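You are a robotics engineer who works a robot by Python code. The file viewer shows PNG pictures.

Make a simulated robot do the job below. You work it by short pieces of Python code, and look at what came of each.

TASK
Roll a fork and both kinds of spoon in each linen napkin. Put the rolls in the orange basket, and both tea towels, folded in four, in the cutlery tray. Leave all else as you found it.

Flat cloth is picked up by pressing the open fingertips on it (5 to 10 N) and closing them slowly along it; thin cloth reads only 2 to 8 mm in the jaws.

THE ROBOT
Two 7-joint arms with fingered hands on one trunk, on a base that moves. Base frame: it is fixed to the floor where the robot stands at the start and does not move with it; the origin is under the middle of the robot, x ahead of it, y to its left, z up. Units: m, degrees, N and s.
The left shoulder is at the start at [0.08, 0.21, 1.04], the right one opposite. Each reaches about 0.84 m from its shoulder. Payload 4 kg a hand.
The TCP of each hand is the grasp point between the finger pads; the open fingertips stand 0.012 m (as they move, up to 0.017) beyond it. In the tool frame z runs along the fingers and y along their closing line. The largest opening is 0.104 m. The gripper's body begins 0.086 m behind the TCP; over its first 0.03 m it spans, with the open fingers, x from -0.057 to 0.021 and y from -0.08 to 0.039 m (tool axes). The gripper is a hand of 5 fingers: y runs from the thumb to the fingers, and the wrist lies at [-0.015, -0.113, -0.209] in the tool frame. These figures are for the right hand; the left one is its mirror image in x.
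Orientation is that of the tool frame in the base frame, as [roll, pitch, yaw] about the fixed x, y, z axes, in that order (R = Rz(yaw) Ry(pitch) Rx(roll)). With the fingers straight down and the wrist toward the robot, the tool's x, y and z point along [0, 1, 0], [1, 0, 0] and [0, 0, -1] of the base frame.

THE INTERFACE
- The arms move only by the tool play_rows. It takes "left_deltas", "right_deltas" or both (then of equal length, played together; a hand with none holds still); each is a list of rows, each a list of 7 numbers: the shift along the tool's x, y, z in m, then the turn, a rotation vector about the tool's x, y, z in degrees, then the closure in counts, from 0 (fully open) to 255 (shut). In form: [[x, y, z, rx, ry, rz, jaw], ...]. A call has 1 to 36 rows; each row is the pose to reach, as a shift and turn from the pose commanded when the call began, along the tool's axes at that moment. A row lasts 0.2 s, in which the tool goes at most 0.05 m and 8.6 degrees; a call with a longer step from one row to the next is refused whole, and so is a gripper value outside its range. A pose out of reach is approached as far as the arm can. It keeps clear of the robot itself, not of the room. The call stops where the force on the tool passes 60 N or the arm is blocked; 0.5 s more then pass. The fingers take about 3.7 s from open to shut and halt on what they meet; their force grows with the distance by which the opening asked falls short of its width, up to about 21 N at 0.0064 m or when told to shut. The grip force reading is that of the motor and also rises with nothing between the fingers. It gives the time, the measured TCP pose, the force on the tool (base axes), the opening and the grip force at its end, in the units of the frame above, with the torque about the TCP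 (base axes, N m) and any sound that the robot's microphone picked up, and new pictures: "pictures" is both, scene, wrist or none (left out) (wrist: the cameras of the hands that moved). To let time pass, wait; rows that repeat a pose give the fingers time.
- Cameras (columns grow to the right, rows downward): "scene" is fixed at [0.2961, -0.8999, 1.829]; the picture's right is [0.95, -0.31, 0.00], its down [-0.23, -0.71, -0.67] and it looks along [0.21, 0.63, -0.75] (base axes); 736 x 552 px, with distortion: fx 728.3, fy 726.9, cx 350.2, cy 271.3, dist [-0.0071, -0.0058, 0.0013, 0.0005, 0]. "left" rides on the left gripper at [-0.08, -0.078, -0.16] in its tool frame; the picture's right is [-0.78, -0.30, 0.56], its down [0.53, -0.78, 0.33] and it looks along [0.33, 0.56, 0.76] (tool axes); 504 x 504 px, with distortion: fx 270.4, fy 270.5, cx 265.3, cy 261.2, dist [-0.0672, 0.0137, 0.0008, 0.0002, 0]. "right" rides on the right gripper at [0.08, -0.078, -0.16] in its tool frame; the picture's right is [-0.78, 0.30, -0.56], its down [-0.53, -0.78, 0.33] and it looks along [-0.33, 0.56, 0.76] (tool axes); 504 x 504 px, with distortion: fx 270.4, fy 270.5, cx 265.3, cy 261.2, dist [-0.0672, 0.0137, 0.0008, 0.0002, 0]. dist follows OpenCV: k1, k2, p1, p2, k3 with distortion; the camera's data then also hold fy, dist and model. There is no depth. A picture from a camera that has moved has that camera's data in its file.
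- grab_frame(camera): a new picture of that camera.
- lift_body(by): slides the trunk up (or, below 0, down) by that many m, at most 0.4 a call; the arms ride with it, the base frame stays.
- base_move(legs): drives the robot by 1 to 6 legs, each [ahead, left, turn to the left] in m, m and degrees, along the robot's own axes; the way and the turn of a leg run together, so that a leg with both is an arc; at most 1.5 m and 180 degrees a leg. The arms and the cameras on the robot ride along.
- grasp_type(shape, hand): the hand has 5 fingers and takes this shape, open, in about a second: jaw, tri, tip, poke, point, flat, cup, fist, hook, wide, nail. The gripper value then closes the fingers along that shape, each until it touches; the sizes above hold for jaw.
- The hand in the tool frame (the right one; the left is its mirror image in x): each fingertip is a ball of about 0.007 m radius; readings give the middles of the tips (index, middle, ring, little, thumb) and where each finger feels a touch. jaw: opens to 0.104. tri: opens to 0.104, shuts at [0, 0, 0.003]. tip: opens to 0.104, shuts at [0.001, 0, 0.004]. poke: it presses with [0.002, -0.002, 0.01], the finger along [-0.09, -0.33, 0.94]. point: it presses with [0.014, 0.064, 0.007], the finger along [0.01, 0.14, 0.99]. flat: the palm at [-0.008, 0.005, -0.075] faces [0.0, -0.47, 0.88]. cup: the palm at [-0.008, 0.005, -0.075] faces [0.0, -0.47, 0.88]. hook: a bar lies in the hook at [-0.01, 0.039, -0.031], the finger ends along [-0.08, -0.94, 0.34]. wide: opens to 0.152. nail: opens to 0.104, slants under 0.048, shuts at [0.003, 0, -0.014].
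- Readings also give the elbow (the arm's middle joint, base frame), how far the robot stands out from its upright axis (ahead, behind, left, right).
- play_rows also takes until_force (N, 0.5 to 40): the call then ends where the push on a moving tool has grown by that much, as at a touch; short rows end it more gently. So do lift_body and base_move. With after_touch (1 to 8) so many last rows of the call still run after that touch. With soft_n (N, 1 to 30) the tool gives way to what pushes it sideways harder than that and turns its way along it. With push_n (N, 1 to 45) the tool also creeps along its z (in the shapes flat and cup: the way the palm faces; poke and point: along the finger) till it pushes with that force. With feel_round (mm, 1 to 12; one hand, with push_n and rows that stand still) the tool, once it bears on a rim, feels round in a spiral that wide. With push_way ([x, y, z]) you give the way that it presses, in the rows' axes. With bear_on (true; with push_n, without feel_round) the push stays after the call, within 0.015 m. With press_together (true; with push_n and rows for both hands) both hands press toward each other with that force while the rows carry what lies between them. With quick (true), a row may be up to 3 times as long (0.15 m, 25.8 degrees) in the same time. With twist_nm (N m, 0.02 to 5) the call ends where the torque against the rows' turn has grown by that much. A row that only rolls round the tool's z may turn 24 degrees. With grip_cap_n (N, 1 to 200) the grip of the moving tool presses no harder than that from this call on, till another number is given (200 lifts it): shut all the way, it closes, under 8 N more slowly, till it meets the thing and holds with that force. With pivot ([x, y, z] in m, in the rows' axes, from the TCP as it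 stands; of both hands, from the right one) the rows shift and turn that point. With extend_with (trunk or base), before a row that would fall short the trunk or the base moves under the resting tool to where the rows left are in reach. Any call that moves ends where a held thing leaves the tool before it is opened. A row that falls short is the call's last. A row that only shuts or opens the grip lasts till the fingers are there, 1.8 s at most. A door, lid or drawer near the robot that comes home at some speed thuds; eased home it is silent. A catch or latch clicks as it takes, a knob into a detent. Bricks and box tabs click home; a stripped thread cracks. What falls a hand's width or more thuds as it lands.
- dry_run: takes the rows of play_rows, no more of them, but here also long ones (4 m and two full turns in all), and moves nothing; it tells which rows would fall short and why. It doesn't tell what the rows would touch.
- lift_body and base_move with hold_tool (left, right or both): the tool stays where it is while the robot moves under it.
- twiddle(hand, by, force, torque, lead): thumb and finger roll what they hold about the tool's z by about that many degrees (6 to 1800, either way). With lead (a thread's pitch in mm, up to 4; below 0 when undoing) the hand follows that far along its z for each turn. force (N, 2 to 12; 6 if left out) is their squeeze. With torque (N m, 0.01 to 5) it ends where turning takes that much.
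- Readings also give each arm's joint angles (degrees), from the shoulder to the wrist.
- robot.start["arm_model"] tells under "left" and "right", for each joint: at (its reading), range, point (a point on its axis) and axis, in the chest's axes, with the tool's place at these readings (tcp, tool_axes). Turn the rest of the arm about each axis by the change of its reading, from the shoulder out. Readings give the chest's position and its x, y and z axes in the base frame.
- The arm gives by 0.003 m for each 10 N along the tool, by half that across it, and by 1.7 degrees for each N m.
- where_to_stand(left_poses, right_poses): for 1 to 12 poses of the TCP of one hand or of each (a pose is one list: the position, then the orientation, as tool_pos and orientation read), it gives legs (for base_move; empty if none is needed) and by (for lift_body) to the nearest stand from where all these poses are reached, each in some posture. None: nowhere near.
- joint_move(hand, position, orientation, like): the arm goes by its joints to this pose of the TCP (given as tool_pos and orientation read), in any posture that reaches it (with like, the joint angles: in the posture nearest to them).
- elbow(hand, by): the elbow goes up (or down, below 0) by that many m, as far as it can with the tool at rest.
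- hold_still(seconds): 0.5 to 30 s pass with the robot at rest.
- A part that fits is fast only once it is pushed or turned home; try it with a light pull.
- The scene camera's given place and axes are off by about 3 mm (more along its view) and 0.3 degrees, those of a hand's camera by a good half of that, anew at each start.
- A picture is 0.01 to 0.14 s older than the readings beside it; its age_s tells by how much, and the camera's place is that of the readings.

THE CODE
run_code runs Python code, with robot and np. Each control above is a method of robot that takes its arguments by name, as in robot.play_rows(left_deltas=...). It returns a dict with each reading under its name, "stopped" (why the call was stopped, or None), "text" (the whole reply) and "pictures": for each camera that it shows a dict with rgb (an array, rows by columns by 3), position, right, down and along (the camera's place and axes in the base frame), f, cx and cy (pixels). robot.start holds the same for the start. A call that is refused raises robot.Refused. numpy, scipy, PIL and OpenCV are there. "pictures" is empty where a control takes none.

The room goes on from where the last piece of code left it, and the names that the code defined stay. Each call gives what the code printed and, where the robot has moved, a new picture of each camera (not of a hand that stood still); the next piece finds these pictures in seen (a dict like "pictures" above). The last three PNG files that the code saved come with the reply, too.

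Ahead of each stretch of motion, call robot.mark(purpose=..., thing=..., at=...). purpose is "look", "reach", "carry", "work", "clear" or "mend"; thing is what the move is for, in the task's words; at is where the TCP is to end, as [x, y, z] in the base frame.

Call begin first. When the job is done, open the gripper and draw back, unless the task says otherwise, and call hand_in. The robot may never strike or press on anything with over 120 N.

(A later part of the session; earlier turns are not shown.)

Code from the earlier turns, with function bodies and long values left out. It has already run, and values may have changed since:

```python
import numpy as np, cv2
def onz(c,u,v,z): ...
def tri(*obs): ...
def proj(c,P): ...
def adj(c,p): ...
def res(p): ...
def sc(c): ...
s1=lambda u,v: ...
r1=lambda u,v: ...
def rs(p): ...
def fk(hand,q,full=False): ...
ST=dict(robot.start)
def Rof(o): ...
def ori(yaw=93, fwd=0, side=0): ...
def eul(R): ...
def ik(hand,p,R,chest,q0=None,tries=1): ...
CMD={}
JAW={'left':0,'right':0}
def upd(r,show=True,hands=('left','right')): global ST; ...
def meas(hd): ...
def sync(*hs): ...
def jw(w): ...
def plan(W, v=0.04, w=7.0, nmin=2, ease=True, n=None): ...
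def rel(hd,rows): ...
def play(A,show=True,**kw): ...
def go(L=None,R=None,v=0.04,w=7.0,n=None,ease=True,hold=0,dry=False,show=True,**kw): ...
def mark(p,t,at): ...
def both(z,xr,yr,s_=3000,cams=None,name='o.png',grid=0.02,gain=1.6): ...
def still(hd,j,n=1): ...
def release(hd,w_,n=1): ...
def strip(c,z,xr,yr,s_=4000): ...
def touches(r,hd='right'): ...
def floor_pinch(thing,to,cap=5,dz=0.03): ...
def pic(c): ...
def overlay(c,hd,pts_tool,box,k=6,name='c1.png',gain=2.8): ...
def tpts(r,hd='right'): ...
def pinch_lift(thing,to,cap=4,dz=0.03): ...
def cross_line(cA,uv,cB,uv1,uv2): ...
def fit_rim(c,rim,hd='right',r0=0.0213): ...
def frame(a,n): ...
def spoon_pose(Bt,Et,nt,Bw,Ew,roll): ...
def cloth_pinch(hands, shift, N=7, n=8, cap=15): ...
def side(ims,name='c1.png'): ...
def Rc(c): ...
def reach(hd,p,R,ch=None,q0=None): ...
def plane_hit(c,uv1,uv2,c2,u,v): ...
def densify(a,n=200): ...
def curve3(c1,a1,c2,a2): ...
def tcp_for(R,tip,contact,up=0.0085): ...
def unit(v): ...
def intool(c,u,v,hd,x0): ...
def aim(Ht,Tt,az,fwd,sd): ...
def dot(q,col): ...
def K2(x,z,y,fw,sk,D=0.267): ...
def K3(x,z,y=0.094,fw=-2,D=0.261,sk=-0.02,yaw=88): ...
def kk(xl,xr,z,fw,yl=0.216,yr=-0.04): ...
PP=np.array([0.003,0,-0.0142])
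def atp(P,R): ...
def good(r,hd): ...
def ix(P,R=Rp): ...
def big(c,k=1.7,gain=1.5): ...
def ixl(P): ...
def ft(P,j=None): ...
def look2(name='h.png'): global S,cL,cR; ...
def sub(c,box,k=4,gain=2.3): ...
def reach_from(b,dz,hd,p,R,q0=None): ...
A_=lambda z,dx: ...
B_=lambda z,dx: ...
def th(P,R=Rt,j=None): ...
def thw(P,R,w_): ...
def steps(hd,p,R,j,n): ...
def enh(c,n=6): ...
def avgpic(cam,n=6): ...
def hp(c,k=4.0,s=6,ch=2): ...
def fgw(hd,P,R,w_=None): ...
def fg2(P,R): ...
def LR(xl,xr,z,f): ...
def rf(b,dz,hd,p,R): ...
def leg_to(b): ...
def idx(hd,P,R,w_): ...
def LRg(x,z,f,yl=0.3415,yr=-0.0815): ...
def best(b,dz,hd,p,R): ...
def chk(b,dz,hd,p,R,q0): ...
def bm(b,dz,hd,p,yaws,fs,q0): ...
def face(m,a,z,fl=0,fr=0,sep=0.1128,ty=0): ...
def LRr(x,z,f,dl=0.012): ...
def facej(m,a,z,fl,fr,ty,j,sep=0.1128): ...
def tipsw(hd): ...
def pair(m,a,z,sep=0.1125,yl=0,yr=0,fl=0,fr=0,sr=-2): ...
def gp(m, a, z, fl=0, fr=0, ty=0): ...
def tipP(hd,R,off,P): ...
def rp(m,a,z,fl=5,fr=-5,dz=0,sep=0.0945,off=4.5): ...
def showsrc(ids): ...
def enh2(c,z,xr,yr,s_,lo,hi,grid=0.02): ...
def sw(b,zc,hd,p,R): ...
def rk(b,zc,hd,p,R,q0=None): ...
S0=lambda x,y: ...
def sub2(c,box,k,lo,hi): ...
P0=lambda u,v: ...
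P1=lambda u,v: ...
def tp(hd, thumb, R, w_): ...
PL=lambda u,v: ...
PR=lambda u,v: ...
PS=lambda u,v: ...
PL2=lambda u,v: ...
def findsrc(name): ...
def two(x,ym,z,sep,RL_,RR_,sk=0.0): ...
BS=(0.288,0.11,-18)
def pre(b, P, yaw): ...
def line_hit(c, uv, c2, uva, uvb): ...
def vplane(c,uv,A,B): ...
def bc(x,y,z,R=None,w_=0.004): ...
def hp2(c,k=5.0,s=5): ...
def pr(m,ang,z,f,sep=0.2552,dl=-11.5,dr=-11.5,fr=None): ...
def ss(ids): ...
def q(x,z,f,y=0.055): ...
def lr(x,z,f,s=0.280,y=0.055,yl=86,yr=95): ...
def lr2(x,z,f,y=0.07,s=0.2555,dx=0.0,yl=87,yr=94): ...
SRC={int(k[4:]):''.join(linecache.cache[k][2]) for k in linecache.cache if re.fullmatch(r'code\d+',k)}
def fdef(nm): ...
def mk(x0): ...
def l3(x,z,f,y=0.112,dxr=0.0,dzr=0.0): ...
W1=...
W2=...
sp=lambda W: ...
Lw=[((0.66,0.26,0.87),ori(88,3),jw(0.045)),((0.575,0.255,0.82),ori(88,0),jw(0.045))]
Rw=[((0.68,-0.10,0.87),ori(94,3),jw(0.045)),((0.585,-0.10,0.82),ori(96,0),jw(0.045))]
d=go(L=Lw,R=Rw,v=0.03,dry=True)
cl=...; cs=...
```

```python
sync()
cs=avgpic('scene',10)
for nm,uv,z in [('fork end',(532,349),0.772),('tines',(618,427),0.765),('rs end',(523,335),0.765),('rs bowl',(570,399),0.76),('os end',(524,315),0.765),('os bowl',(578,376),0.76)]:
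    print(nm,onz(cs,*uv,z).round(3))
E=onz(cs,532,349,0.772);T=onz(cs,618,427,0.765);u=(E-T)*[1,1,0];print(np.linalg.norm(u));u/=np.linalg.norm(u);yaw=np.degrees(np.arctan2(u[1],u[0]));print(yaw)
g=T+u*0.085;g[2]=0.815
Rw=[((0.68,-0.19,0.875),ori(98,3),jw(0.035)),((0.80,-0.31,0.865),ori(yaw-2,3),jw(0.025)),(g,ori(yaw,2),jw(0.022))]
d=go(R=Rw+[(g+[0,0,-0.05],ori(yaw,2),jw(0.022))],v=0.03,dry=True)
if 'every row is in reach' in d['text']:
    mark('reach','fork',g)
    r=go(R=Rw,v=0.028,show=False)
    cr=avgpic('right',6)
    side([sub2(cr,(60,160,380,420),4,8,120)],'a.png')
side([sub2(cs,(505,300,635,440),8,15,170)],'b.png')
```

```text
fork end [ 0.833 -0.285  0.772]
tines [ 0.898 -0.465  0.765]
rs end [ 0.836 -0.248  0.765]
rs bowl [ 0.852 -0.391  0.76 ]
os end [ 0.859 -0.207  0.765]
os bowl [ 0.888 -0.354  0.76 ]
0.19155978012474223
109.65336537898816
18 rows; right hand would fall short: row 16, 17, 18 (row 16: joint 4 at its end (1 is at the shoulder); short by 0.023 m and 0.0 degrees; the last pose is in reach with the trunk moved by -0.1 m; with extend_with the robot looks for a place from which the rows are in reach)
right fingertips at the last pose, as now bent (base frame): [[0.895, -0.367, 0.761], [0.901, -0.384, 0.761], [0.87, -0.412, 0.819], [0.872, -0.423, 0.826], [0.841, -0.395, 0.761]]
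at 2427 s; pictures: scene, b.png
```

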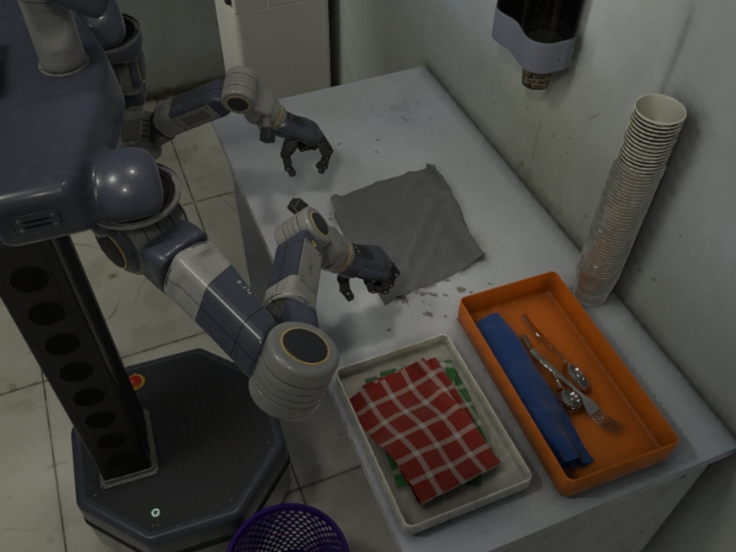

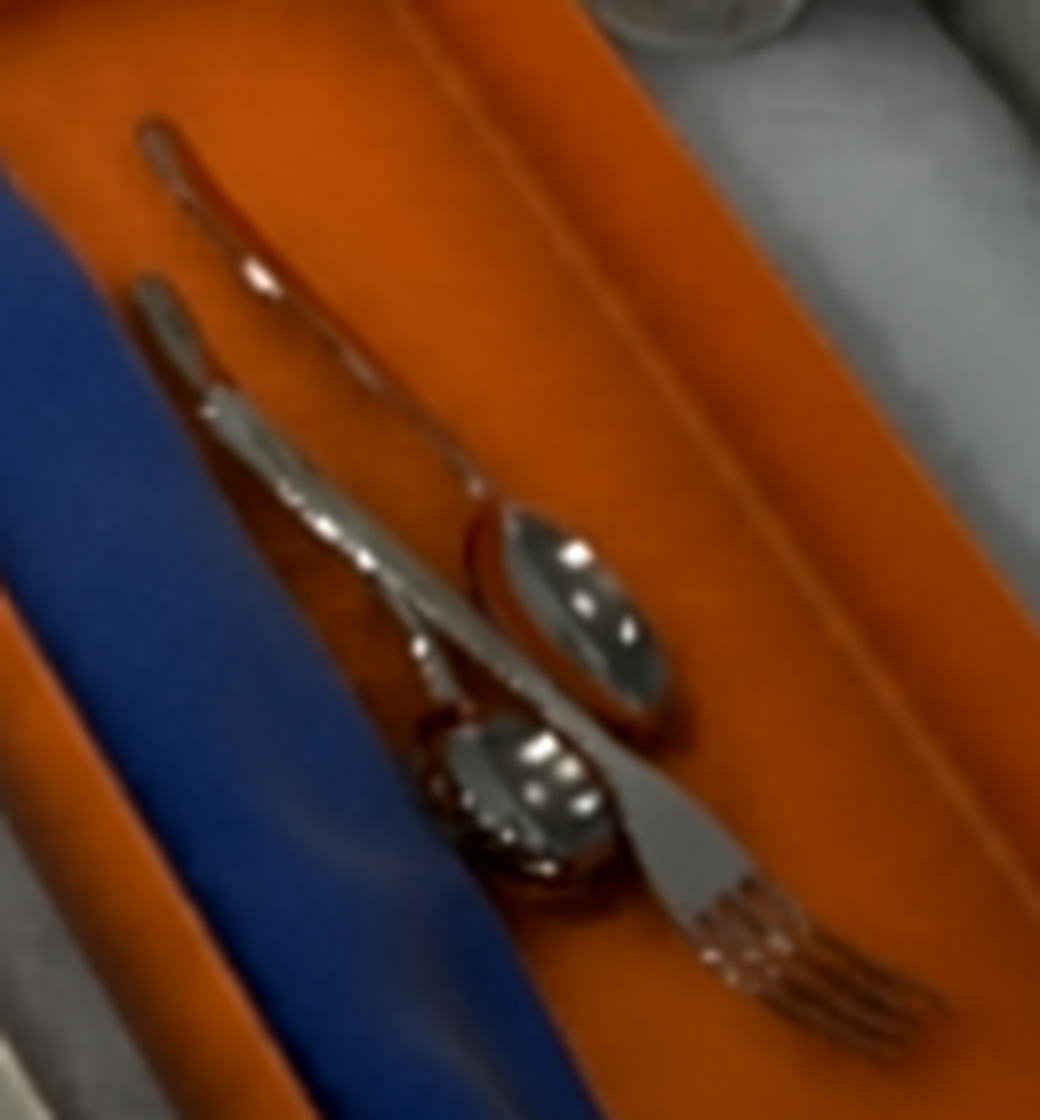

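```python
mark('reach','oval spoon',[0.875,-0.30,0.82])
r=go(L=[((0.56,0.30,0.875),ori(92,3),jw(0.03))],R=[((0.60,-0.08,0.885),ori(104,3),jw(0.03))],v=0.025,show=False)
r=robot.base_move(legs=[leg_to(BS)]);upd(r,False);sync();print(r['stopped'],ST['robot x, y, heading'],CMD['left'][0],CMD['right'][0])
Rw=[((0.78,-0.25,0.875),ori(97,2),jw(0.025)),((0.865,-0.295,0.845),ori(100,1),jw(0.02)),((0.875,-0.30,0.812),ori(101,1),jw(0.018))]
d=go(R=Rw,v=0.03,dry=True)
if 'every row is in reach' in d['text']:
    r=go(R=Rw,v=0.026,show=False)
    cr=avgpic('right',6);cs=avgpic('scene',6)
    side([sub2(cr,(80,180,380,420),4,8,120),sub2(cs,(505,300,635,440),5,15,170)],'a.png')
# reach of the later wrap poses from here
for nm,Lp,Rp in [('near',((0.645,0.195,0.765),ori(88,2),0),((0.655,-0.055,0.765),ori(96,2),0)),('back',((0.615,0.2,0.77),ori(86,2),0),((0.63,-0.045,0.77),ori(96,2),0)),('far',((0.85,0.22,0.765),ori(88,2),0),((0.85,-0.02,0.765),ori(96,2),0))]:
    print(nm,robot.dry_run(left_deltas=rel('left',[Lp]),right_deltas=rel('right',[Rp]))['text'].split('\n')[0][:260])
```

```text
None [0.2844, 0.1096, -18.2] [0.7369 0.211  0.8736] [ 0.6565 -0.1626  0.8843]
12 rows; every row is in reach
right fingertips at the last pose, as now bent (base frame): [[0.895, -0.287, 0.809], [0.898, -0.305, 0.809], [0.871, -0.326, 0.867], [0.872, -0.337, 0.874], [0.852, -0.304, 0.809]]
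near every row is in reach
back every row is in reach
far every row is in reach
at 2433 s; pictures: scene, right, left, a.png
```

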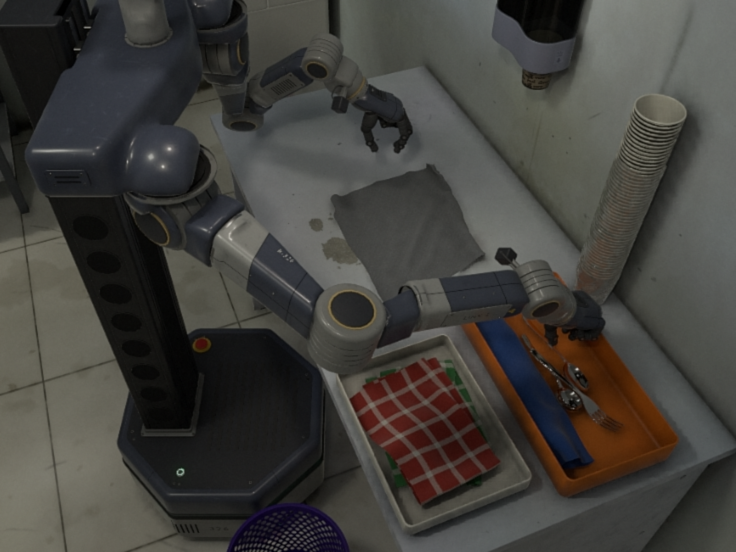

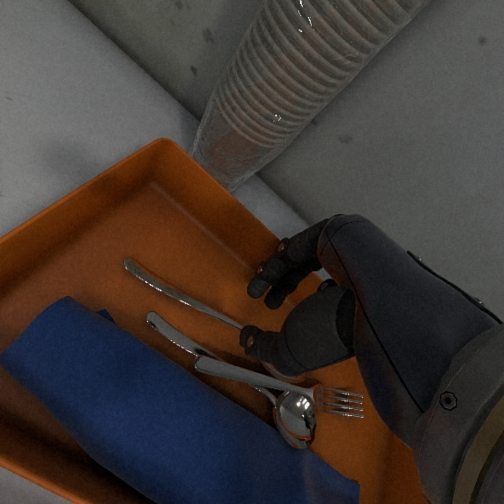

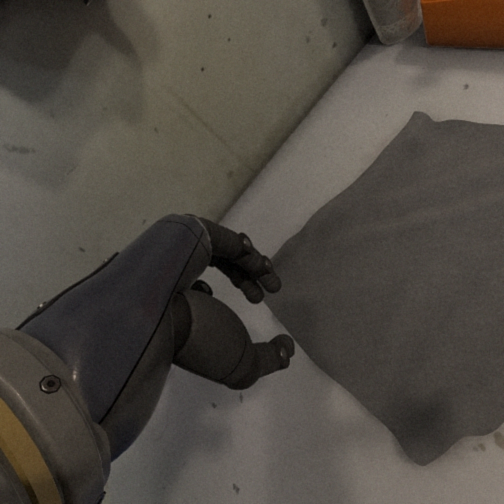

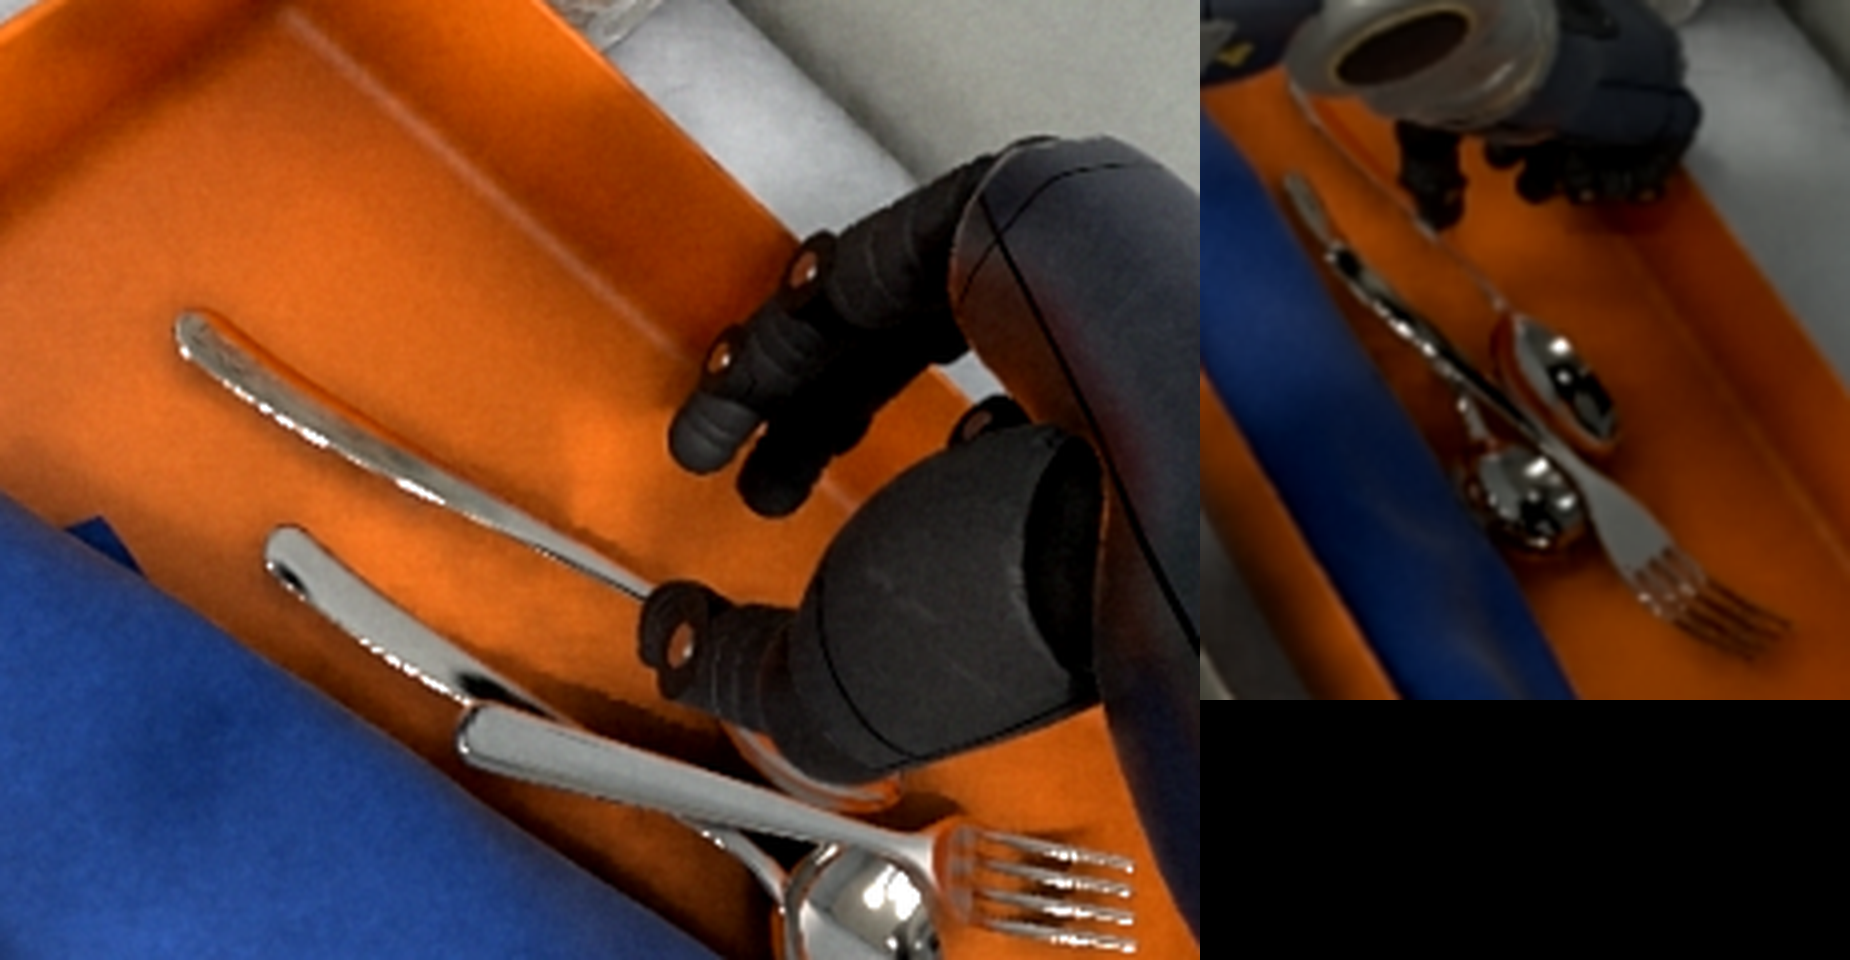

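```python
S=lambda a,b:(505+a/8,300+b/8)
Rr_=lambda a,b:(80+a/4,180+b/4)
def curve(rp,sp_):
    sp_=np.array([S(*p) for p in sp_]);t=np.linspace(0,len(sp_)-1,200)
    su=np.interp(t,range(len(sp_)),sp_[:,0]);sv=np.interp(t,range(len(sp_)),sp_[:,1])
    for p in rp:
        b=min((tri((cs,u,v),(cr,*Rr_(*p))) for u,v in zip(su,sv)),key=lambda x:x[1][0]);print('   ',p,b)
print('oval');print(tri((cs,*S(150,130)),(cr,*Rr_(190,335))),tri((cs,*S(660,705)),(cr,*Rr_(895,795))))
curve([(300,412),(420,480),(540,540),(635,587)],[(150,130),(195,205),(260,275),(370,375),(430,430),(480,485),(505,512)])
print('junction',[onz(cs,*S(505,512),z).round(4) for z in (0.758,0.765,0.772)])
print('fork');print(tri((cs,*S(215,400)),(cr,*Rr_(470,735))),tri((cs,*S(620,775)),(cr,*Rr_(910,853))),tri((cs,*S(915,1030)),(cr,*Rr_(1135,905))))
curve([(580,768),(700,797),(800,823),(860,838)],[(215,400),(300,485),(400,575),(500,665),(570,722),(620,775)])
print('round');print(tri((cs,*S(150,290)),(cr,*Rr_(285,545))),tri((cs,*S(455,715)),(cr,*Rr_(780,890))))
curve([(715,828),(750,860)],[(380,580),(420,650),(455,715)])
side([enh2(cr,0.762,(0.80,0.94),(-0.49,-0.19),4500,8,120)],'a.png')
side([enh2(cs,0.762,(0.80,0.94),(-0.49,-0.19),4500,15,160)],'b.png')
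```

```text
oval
(array([ 0.8577, -0.2084,  0.7635]), [0.0001, 0.0001]) (array([ 0.8798, -0.3879,  0.7722]), [0.0041, 0.0041])
    (300, 412) (array([ 0.8639, -0.2328,  0.7539]), [0.0, 0.0])
    (420, 480) (array([ 0.8672, -0.2596,  0.7589]), [0.0, 0.0])
    (540, 540) (array([ 0.871 , -0.286 ,  0.7653]), [0.0001, 0.0001])
    (635, 587) (array([ 0.8755, -0.3082,  0.7681]), [0.0, 0.0])
junction [array([ 0.8856, -0.3256,  0.758 ]), array([ 0.8818, -0.3293,  0.765 ]), array([ 0.8779, -0.3331,  0.772 ])]
fork
(array([ 0.8278, -0.2918,  0.7808]), [0.0003, 0.0003]) (array([ 0.8687, -0.3984,  0.7691]), [0.0006, 0.0006]) (array([ 0.895 , -0.4709,  0.7705]), [0.0002, 0.0002])
    (580, 768) (array([ 0.8366, -0.3147,  0.7763]), [0.0, 0.0])
    (700, 797) (array([ 0.8467, -0.3407,  0.7744]), [0.0001, 0.0001])
    (800, 823) (array([ 0.8562, -0.3657,  0.7727]), [0.0, 0.0])
    (860, 838) (array([ 0.8616, -0.3807,  0.7734]), [0.0, 0.0])
round
(array([ 0.8393, -0.2474,  0.7593]), [0.0008, 0.0008]) (array([ 0.8451, -0.3725,  0.7655]), [0.0003, 0.0003])
    (715, 828) (array([ 0.8469, -0.3523,  0.7647]), [0.0, 0.0])
    (750, 860) (array([ 0.8454, -0.3617,  0.767 ]), [0.0, 0.0])
at 2433 s; pictures: a.png, b.png
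```

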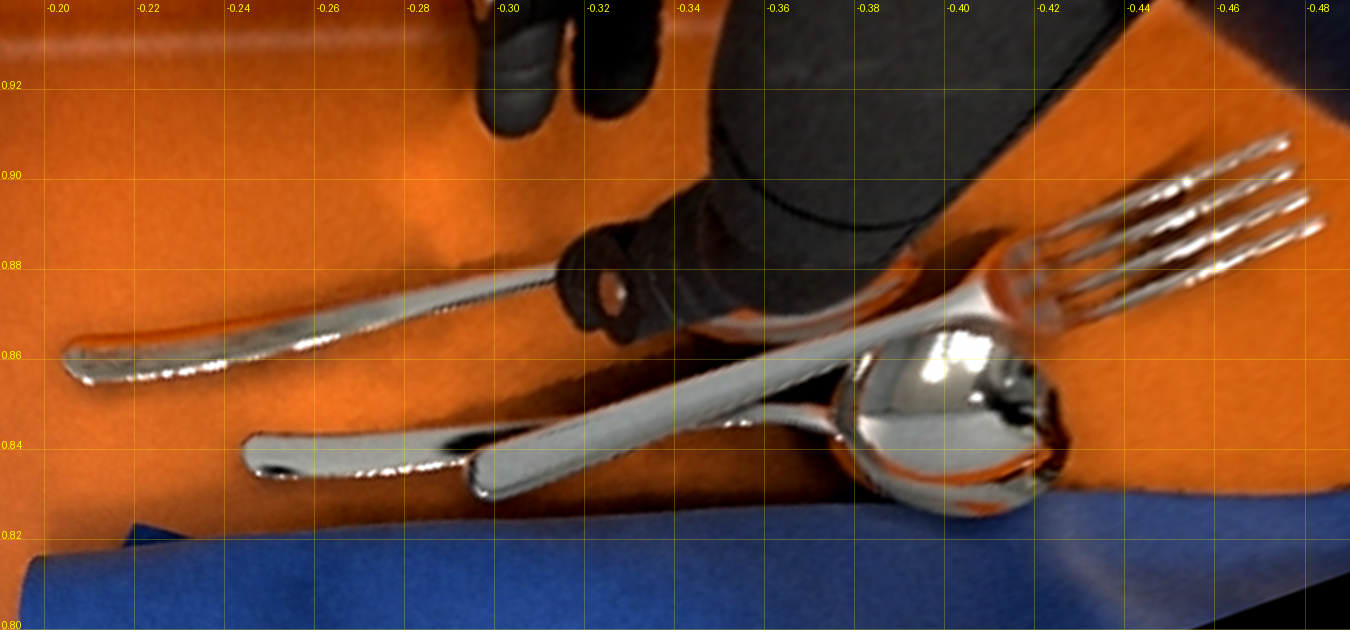

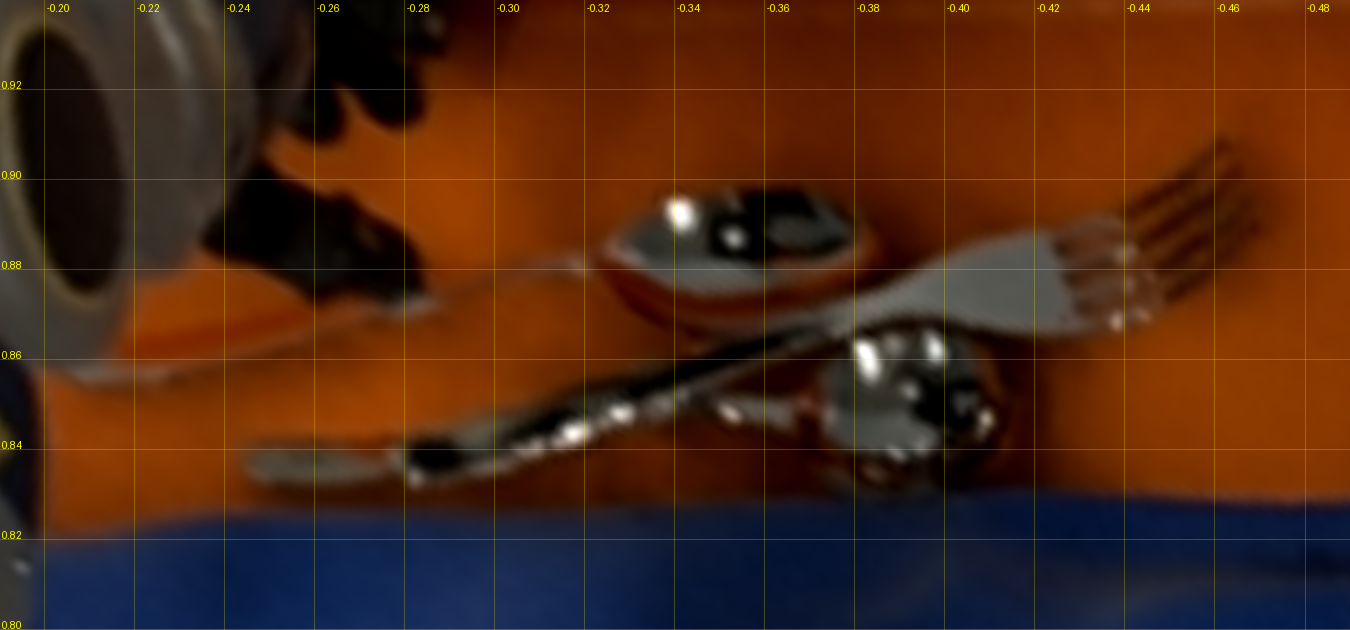

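```python
Rg=ori(100.5,1,0);g=np.array([0.8755,-0.3065,0.7680])
mark('reach','oval spoon',g)
r=go(R=[(g+[0,0,0.018],Rg,jw(0.014)),(g,Rg,jw(0.014))],v=0.012,show=False);print(tipsw('right'))
p,R=CMD['right']
r=play({'right':[(p,R,j) for j in (238,255,255,255)]},grip_cap_n=7,show=False)
print(r['right_fingertips'],touches(r))
if touches(r)>=3:
    mark('carry','oval spoon',[0.717,0.08,0.769])
    r=play({'right':[(p+[0,0,0.006*i],R,255) for i in range(1,6)]},show=False)
    print(r['stopped'],r['right_fingertips'],touches(r))
cr=avgpic('right',5);cs=avgpic('scene',4)
side([sub2(cr,(80,180,380,420),4,8,120),sub2(cs,(505,300,635,440),5,15,170)],'a.png')
```

```text
[[0.8872, -0.2967, 0.7641], [0.8904, -0.3128, 0.7638], [0.8584, -0.3096, 0.7656]]
[[0.0071, 0.0081, 0.0033], [-0.0094, 0.008, 0.0019], [-0.025, -0.0065, -0.0658], [-0.0367, -0.006, -0.0702], [0.0008, -0.0032, -0.0002]] 1
at 2437 s; pictures: scene, right, a.png
```

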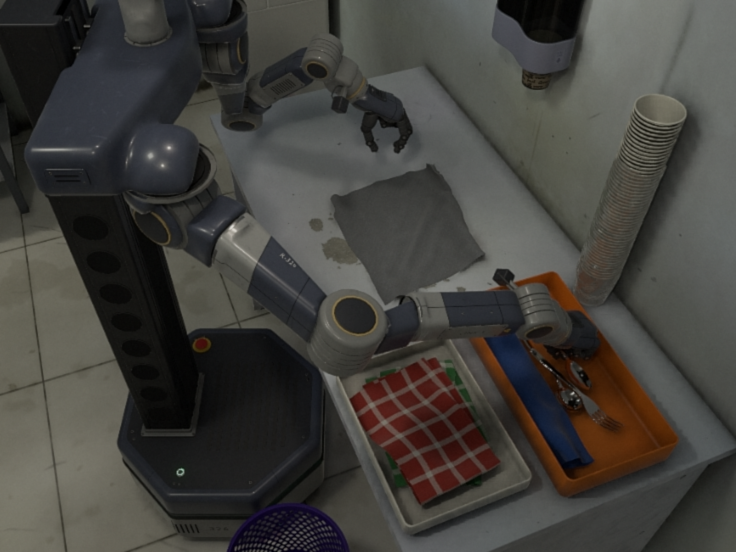

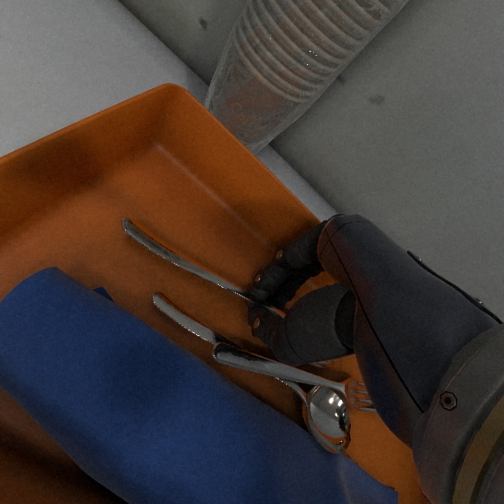

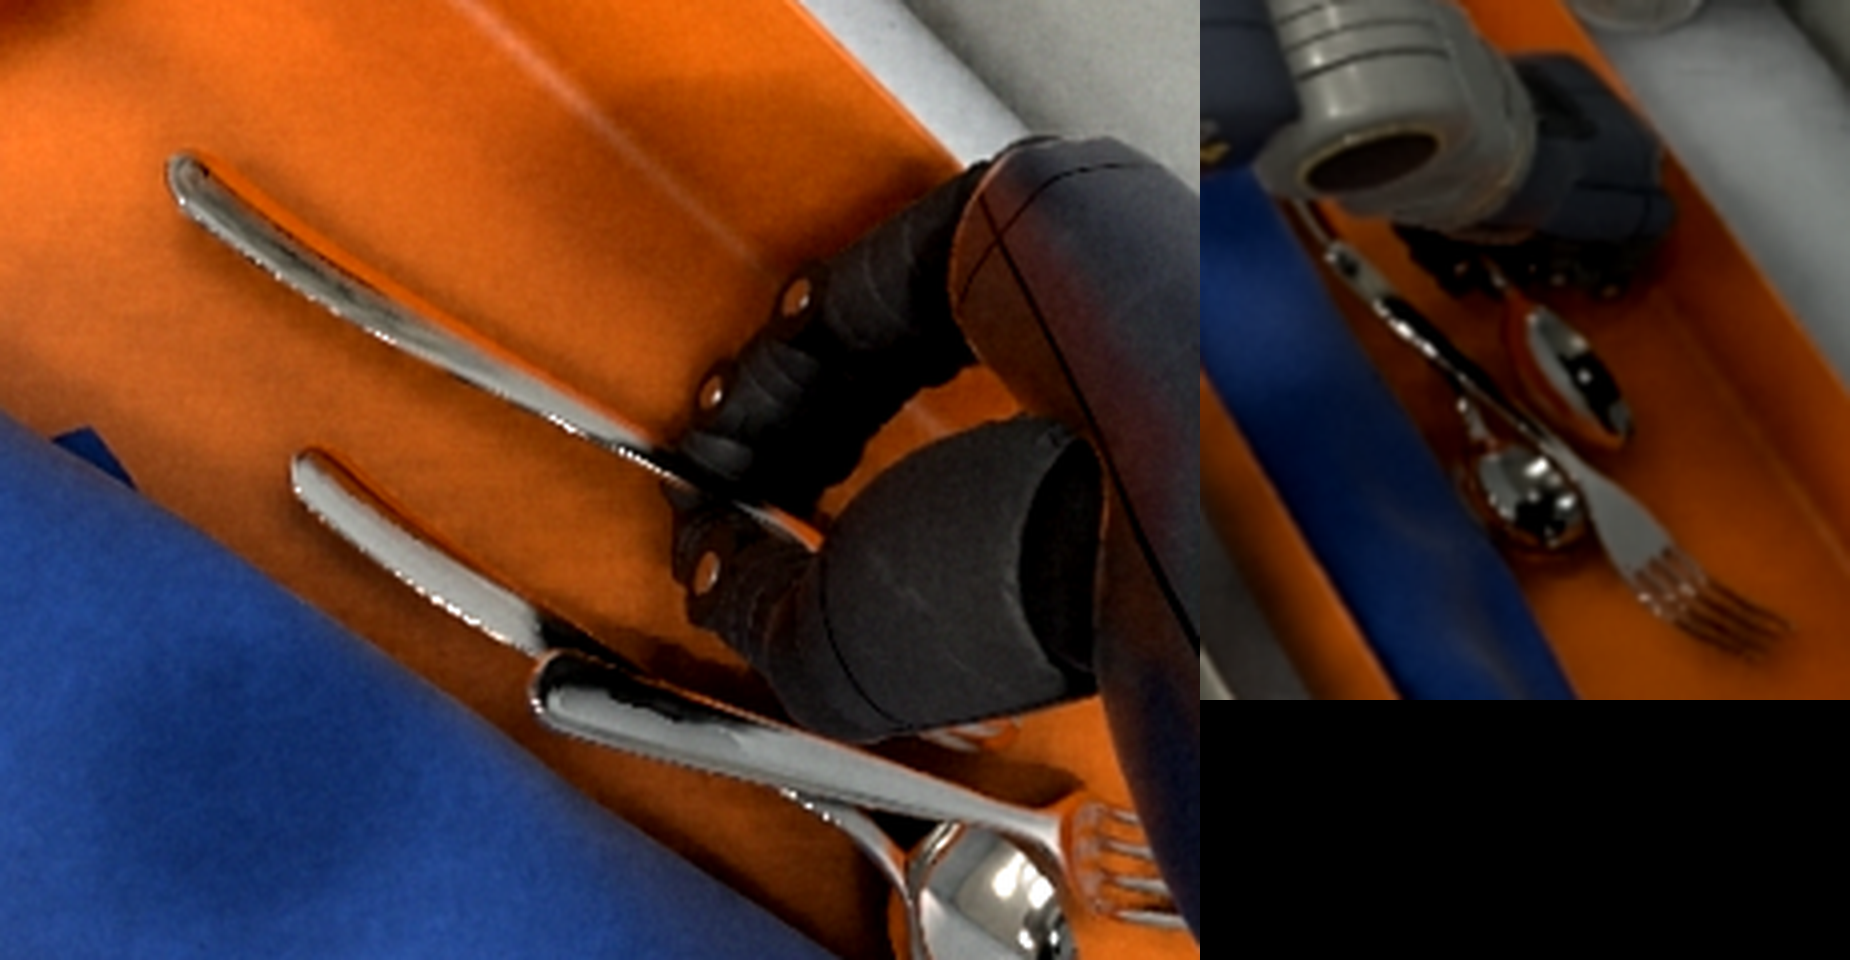

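```python
p,R=CMD['right']
mark('mend','oval spoon',p+[0,0,0.0035])
r=play({'right':[(p,R,jw(0.013)),(p+[0,0,0.0035],R,jw(0.013)),(p+[0,0,0.0035],R,jw(0.013))]},show=False)
p,R=CMD['right']
r=play({'right':[(p,R,j) for j in (238,255,255,255)]},grip_cap_n=7,show=False)
print(r['right_fingertips'],touches(r))
if touches(r)>=3:
    mark('carry','oval spoon',[0.717,0.08,0.769])
    r=play({'right':[(p+[0,0,0.006*i],R,255) for i in range(1,6)]},show=False)
    print(r['stopped'],r['right_fingertips'],touches(r))
cr=avgpic('right',5);cs=avgpic('scene',4)
side([sub2(cr,(80,180,380,420),4,8,120),sub2(cs,(505,300,635,440),5,15,170)],'a.png')
```

```text
[[0.0071, 0.0077, 0.004], [-0.0091, 0.0102, 0.0031], [-0.025, -0.0058, -0.0639], [-0.0363, -0.0058, -0.0689], [-0.0005, -0.0078, 0.0018]] 3
stopped in row 5 (right hand): the held thing left the tool; the commanded pose is now the measured one [[0.0088, 0.0062, 0.0043], [-0.0087, 0.006, 0.0025], [-0.0252, -0.0051, -0.0616], [-0.0367, -0.0081, -0.0664], [-0.0004, -0.0044, 0.0024]] 0
at 2442 s; pictures: scene, right, a.png
```

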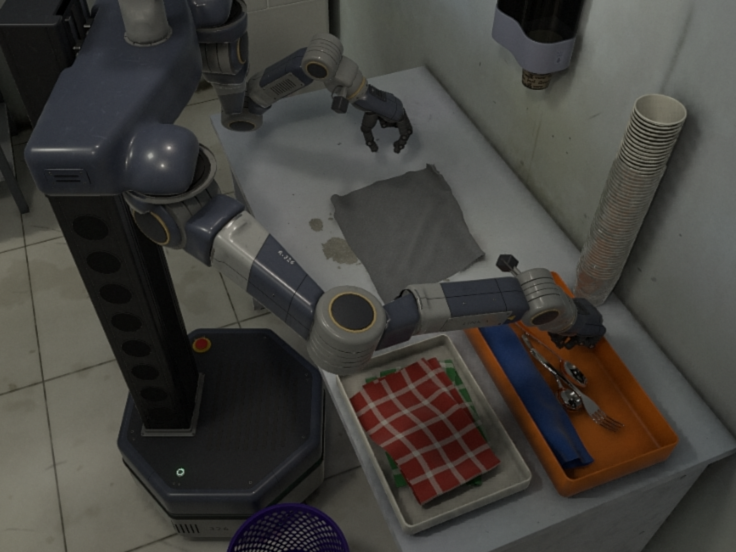

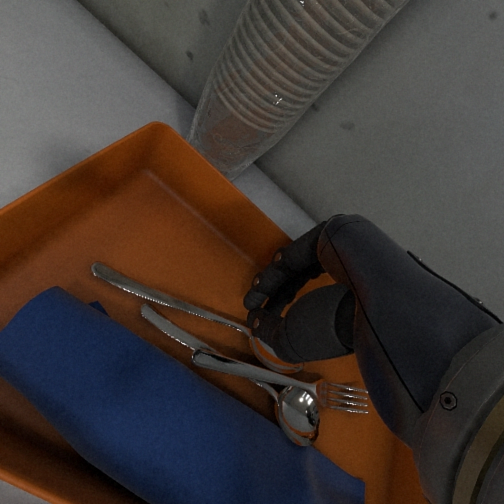

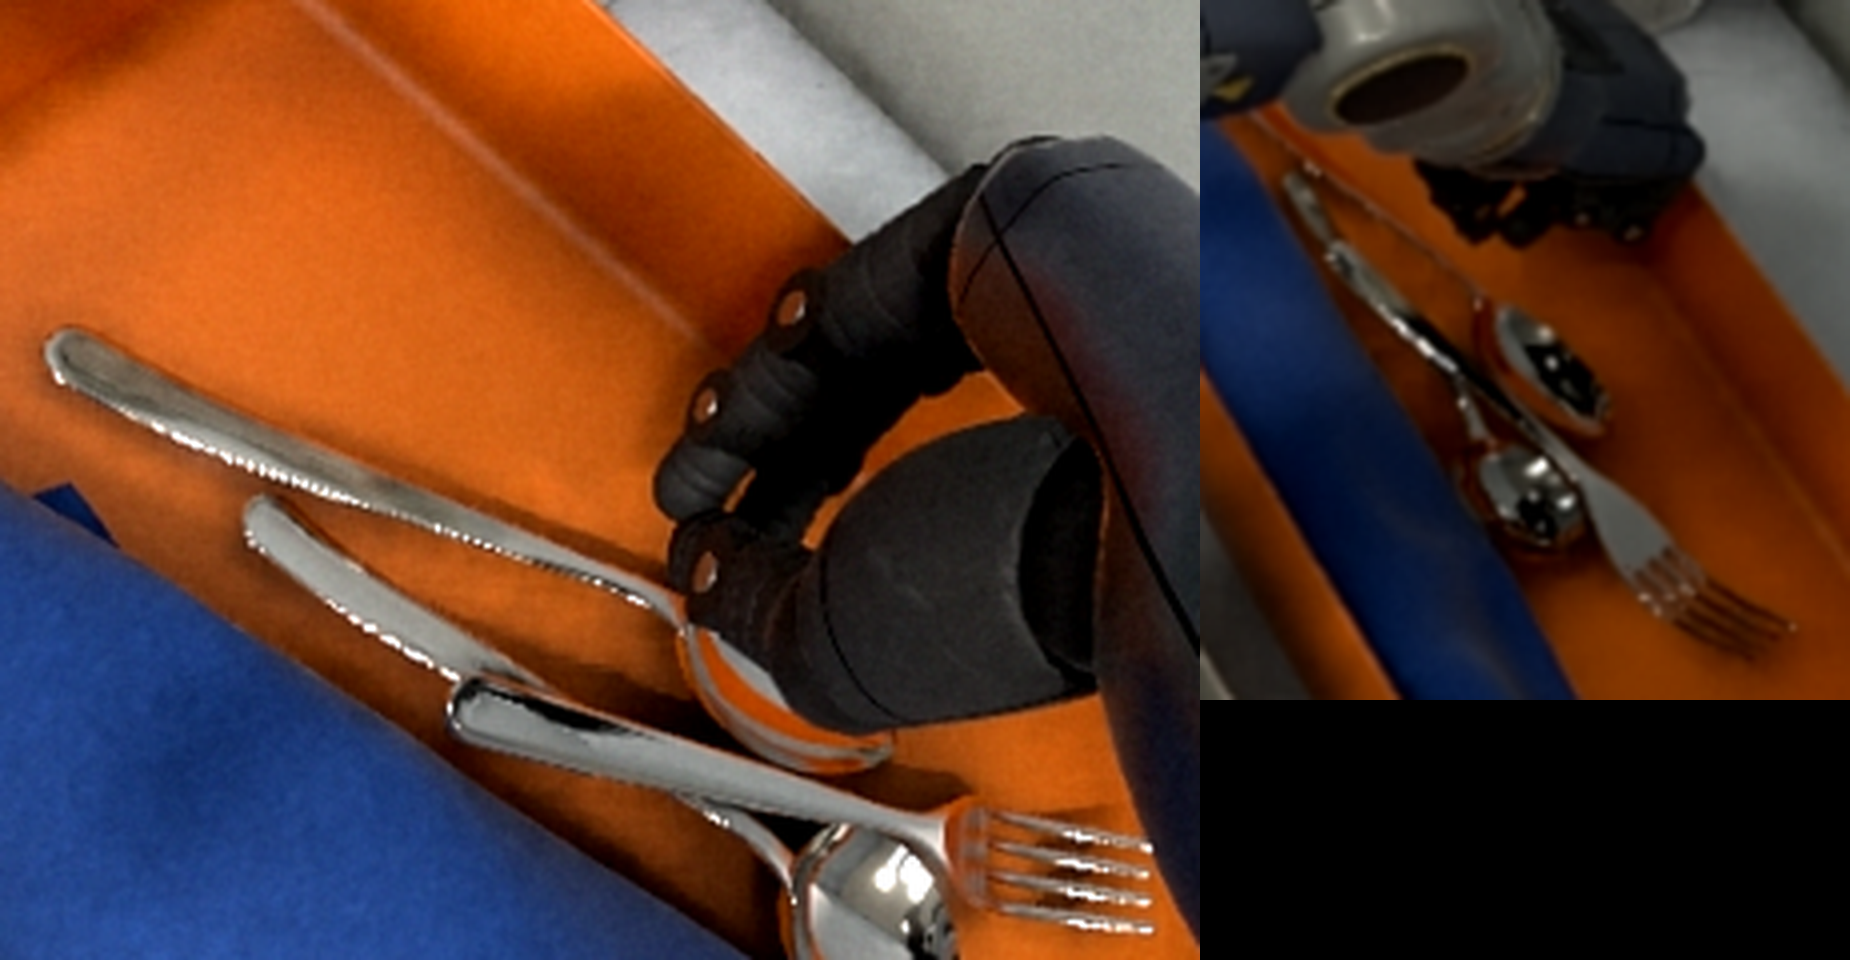

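```python
sync('right')
J,e=tri((cs,561,360.3),(cr,*Rr_(685,617)));E=onz(cr,*Rr_(65,357),0.759);print(J,e,E)
N1=onz(cr,*Rr_(600,578),0.768);print(N1)
u=(E-J)*[1,1,0];u/=np.linalg.norm(u);yaw=np.degrees(np.arctan2(u[1],u[0]));print(yaw)
g=J+u*0.021;g[2]=0.7693
g+=np.cross(u,[0,0,1])*(((N1-g)@np.cross(u,[0,0,1]))*0.7);print(g)
Rg=ori(yaw,1,0)
mark('mend','oval spoon',g)
r=go(R=[(g+[0,0,0.02],Rg,jw(0.014)),(g,Rg,jw(0.014))],v=0.01,show=False);print(tipsw('right'))
p,R=CMD['right']
r=play({'right':[(p,R,j) for j in (238,255,255,255)]},grip_cap_n=8,show=False)
print(r['right_fingertips'],touches(r))
if touches(r)>=1:
    mark('carry','oval spoon',[0.717,0.08,0.769])
    r=play({'right':[(p+[0,0,0.005*i],R,255) for i in range(1,7)]},show=False)
    print(r['stopped'],r['right_fingertips'],touches(r))
cr=avgpic('right',5);cs=avgpic('scene',4)
side([sub2(cr,(80,180,380,420),4,8,120),sub2(cs,(505,300,635,440),5,15,170)],'a.png')
```

```text
[ 0.8705 -0.3222  0.772 ] [0.0005, 0.0005] [ 0.83981366 -0.20433481  0.759     ]
[ 0.86771952 -0.30406787  0.768     ]
104.59306300702268
[ 0.86648096 -0.30154631  0.7693    ]
[[0.8774, -0.2894, 0.7664], [0.8832, -0.307, 0.7667], [0.8529, -0.3046, 0.767]]
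[[0.0096, 0.0089, 0.0038], [-0.0086, 0.004, 0.0025], [-0.0253, -0.0069, -0.0555], [-0.0353, -0.0093, -0.0624], [-0.0004, -0.0073, 0.0028]] 3
None [[0.0074, 0.0057, 0.0044], [-0.0089, 0.0041, 0.0024], [-0.025, -0.0053, -0.0622], [-0.0366, -0.0068, -0.0683], [-0.0002, -0.0052, 0.0023]] 0
at 2447 s; pictures: scene, right, a.png
```

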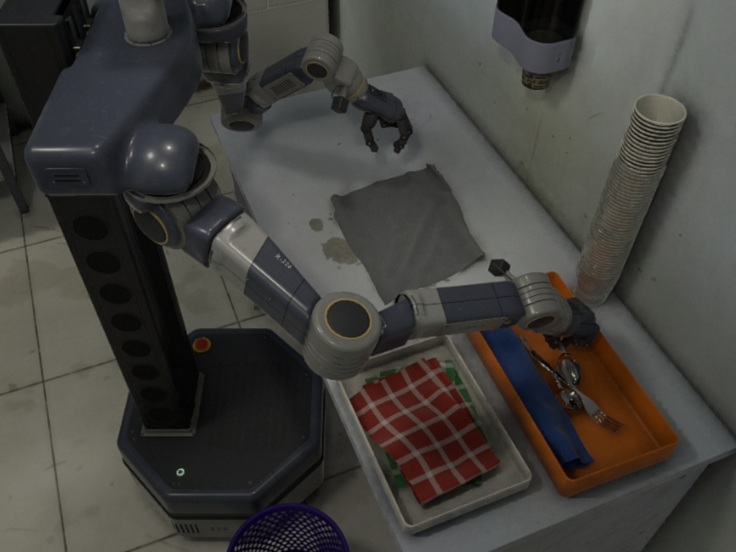

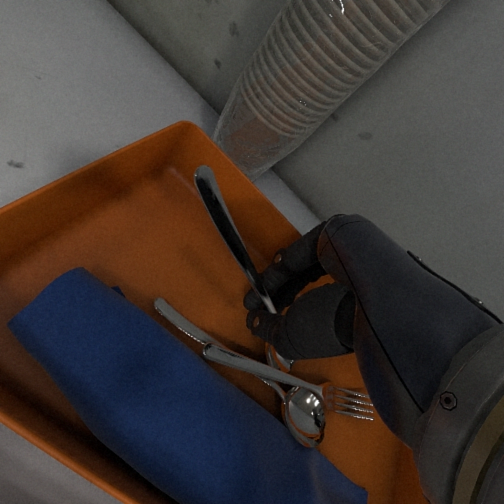

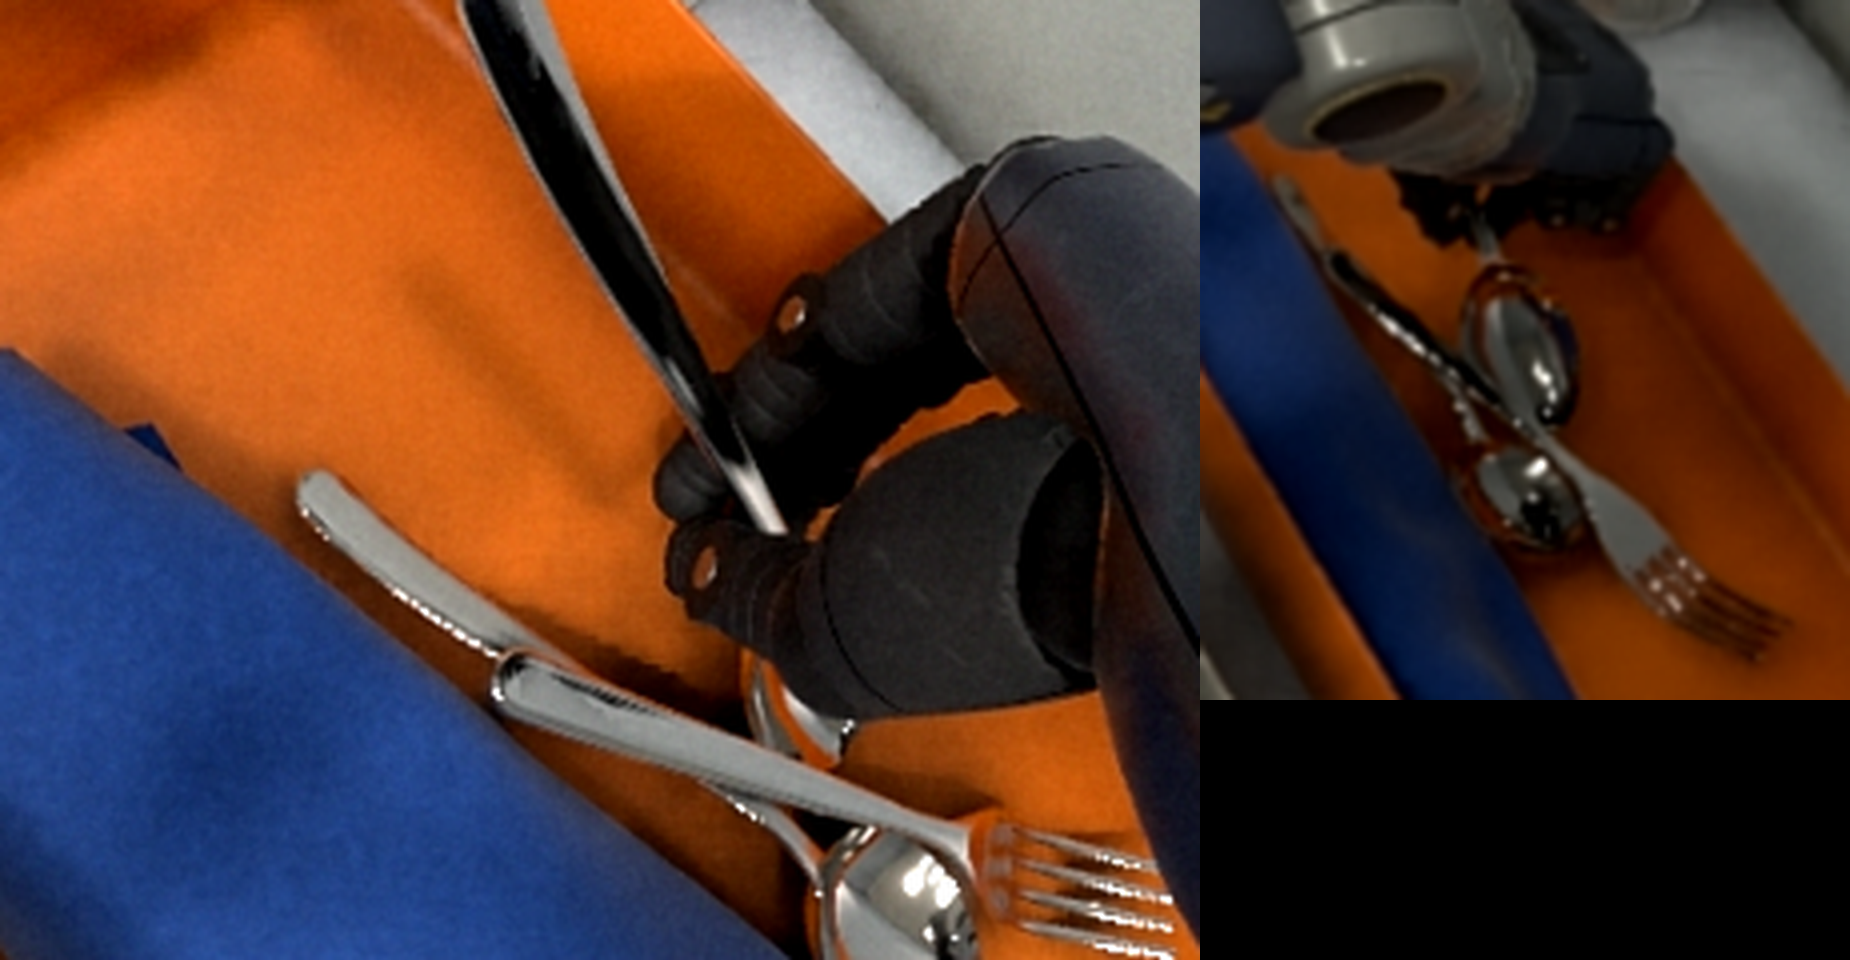

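```python
p,R=CMD['right']
q=np.array([p[0]+0.008,p[1]+0.004,0.7675])
mark('mend','oval spoon',q)
r=go(R=[(q+[-0.002,-0.001,0.012],R,255),(q,ori(102,1),255)],v=0.006,show=False)
p,R=CMD['right']
r=play({'right':[(p,R,jw(0.010)),(p,R,jw(0.018))]},show=False)
r=go(R=[(p+[0.001,0.002,0.02],R,jw(0.02)),(p+[0.002,0.006,0.04],ori(100,2,0),jw(0.03))],v=0.015,show=False)
r=robot.grasp_type(shape='nail',hand='right');upd(r,False);JAW['right']=0;sync('right')
Rr=ori(100,1)
r=go(R=[(atp((0.878,-0.318,0.797),Rr),Rr,jw(0.018))],v=0.015,hold=1,show=False)
print(PP,tipsw('right'))
cr=avgpic('right',5);cs=avgpic('scene',5)
side([sub2(cr,(80,180,380,420),4,8,120),sub2(cs,(505,300,635,440),5,15,170)],'a.png')
```

```text
[ 0.003   0.     -0.0142] [[0.8936, -0.3143, 0.7967], [0.8757, -0.3302, 0.829], [0.8589, -0.3208, 0.7966]]
at 2456 s; pictures: scene, right, a.png
```

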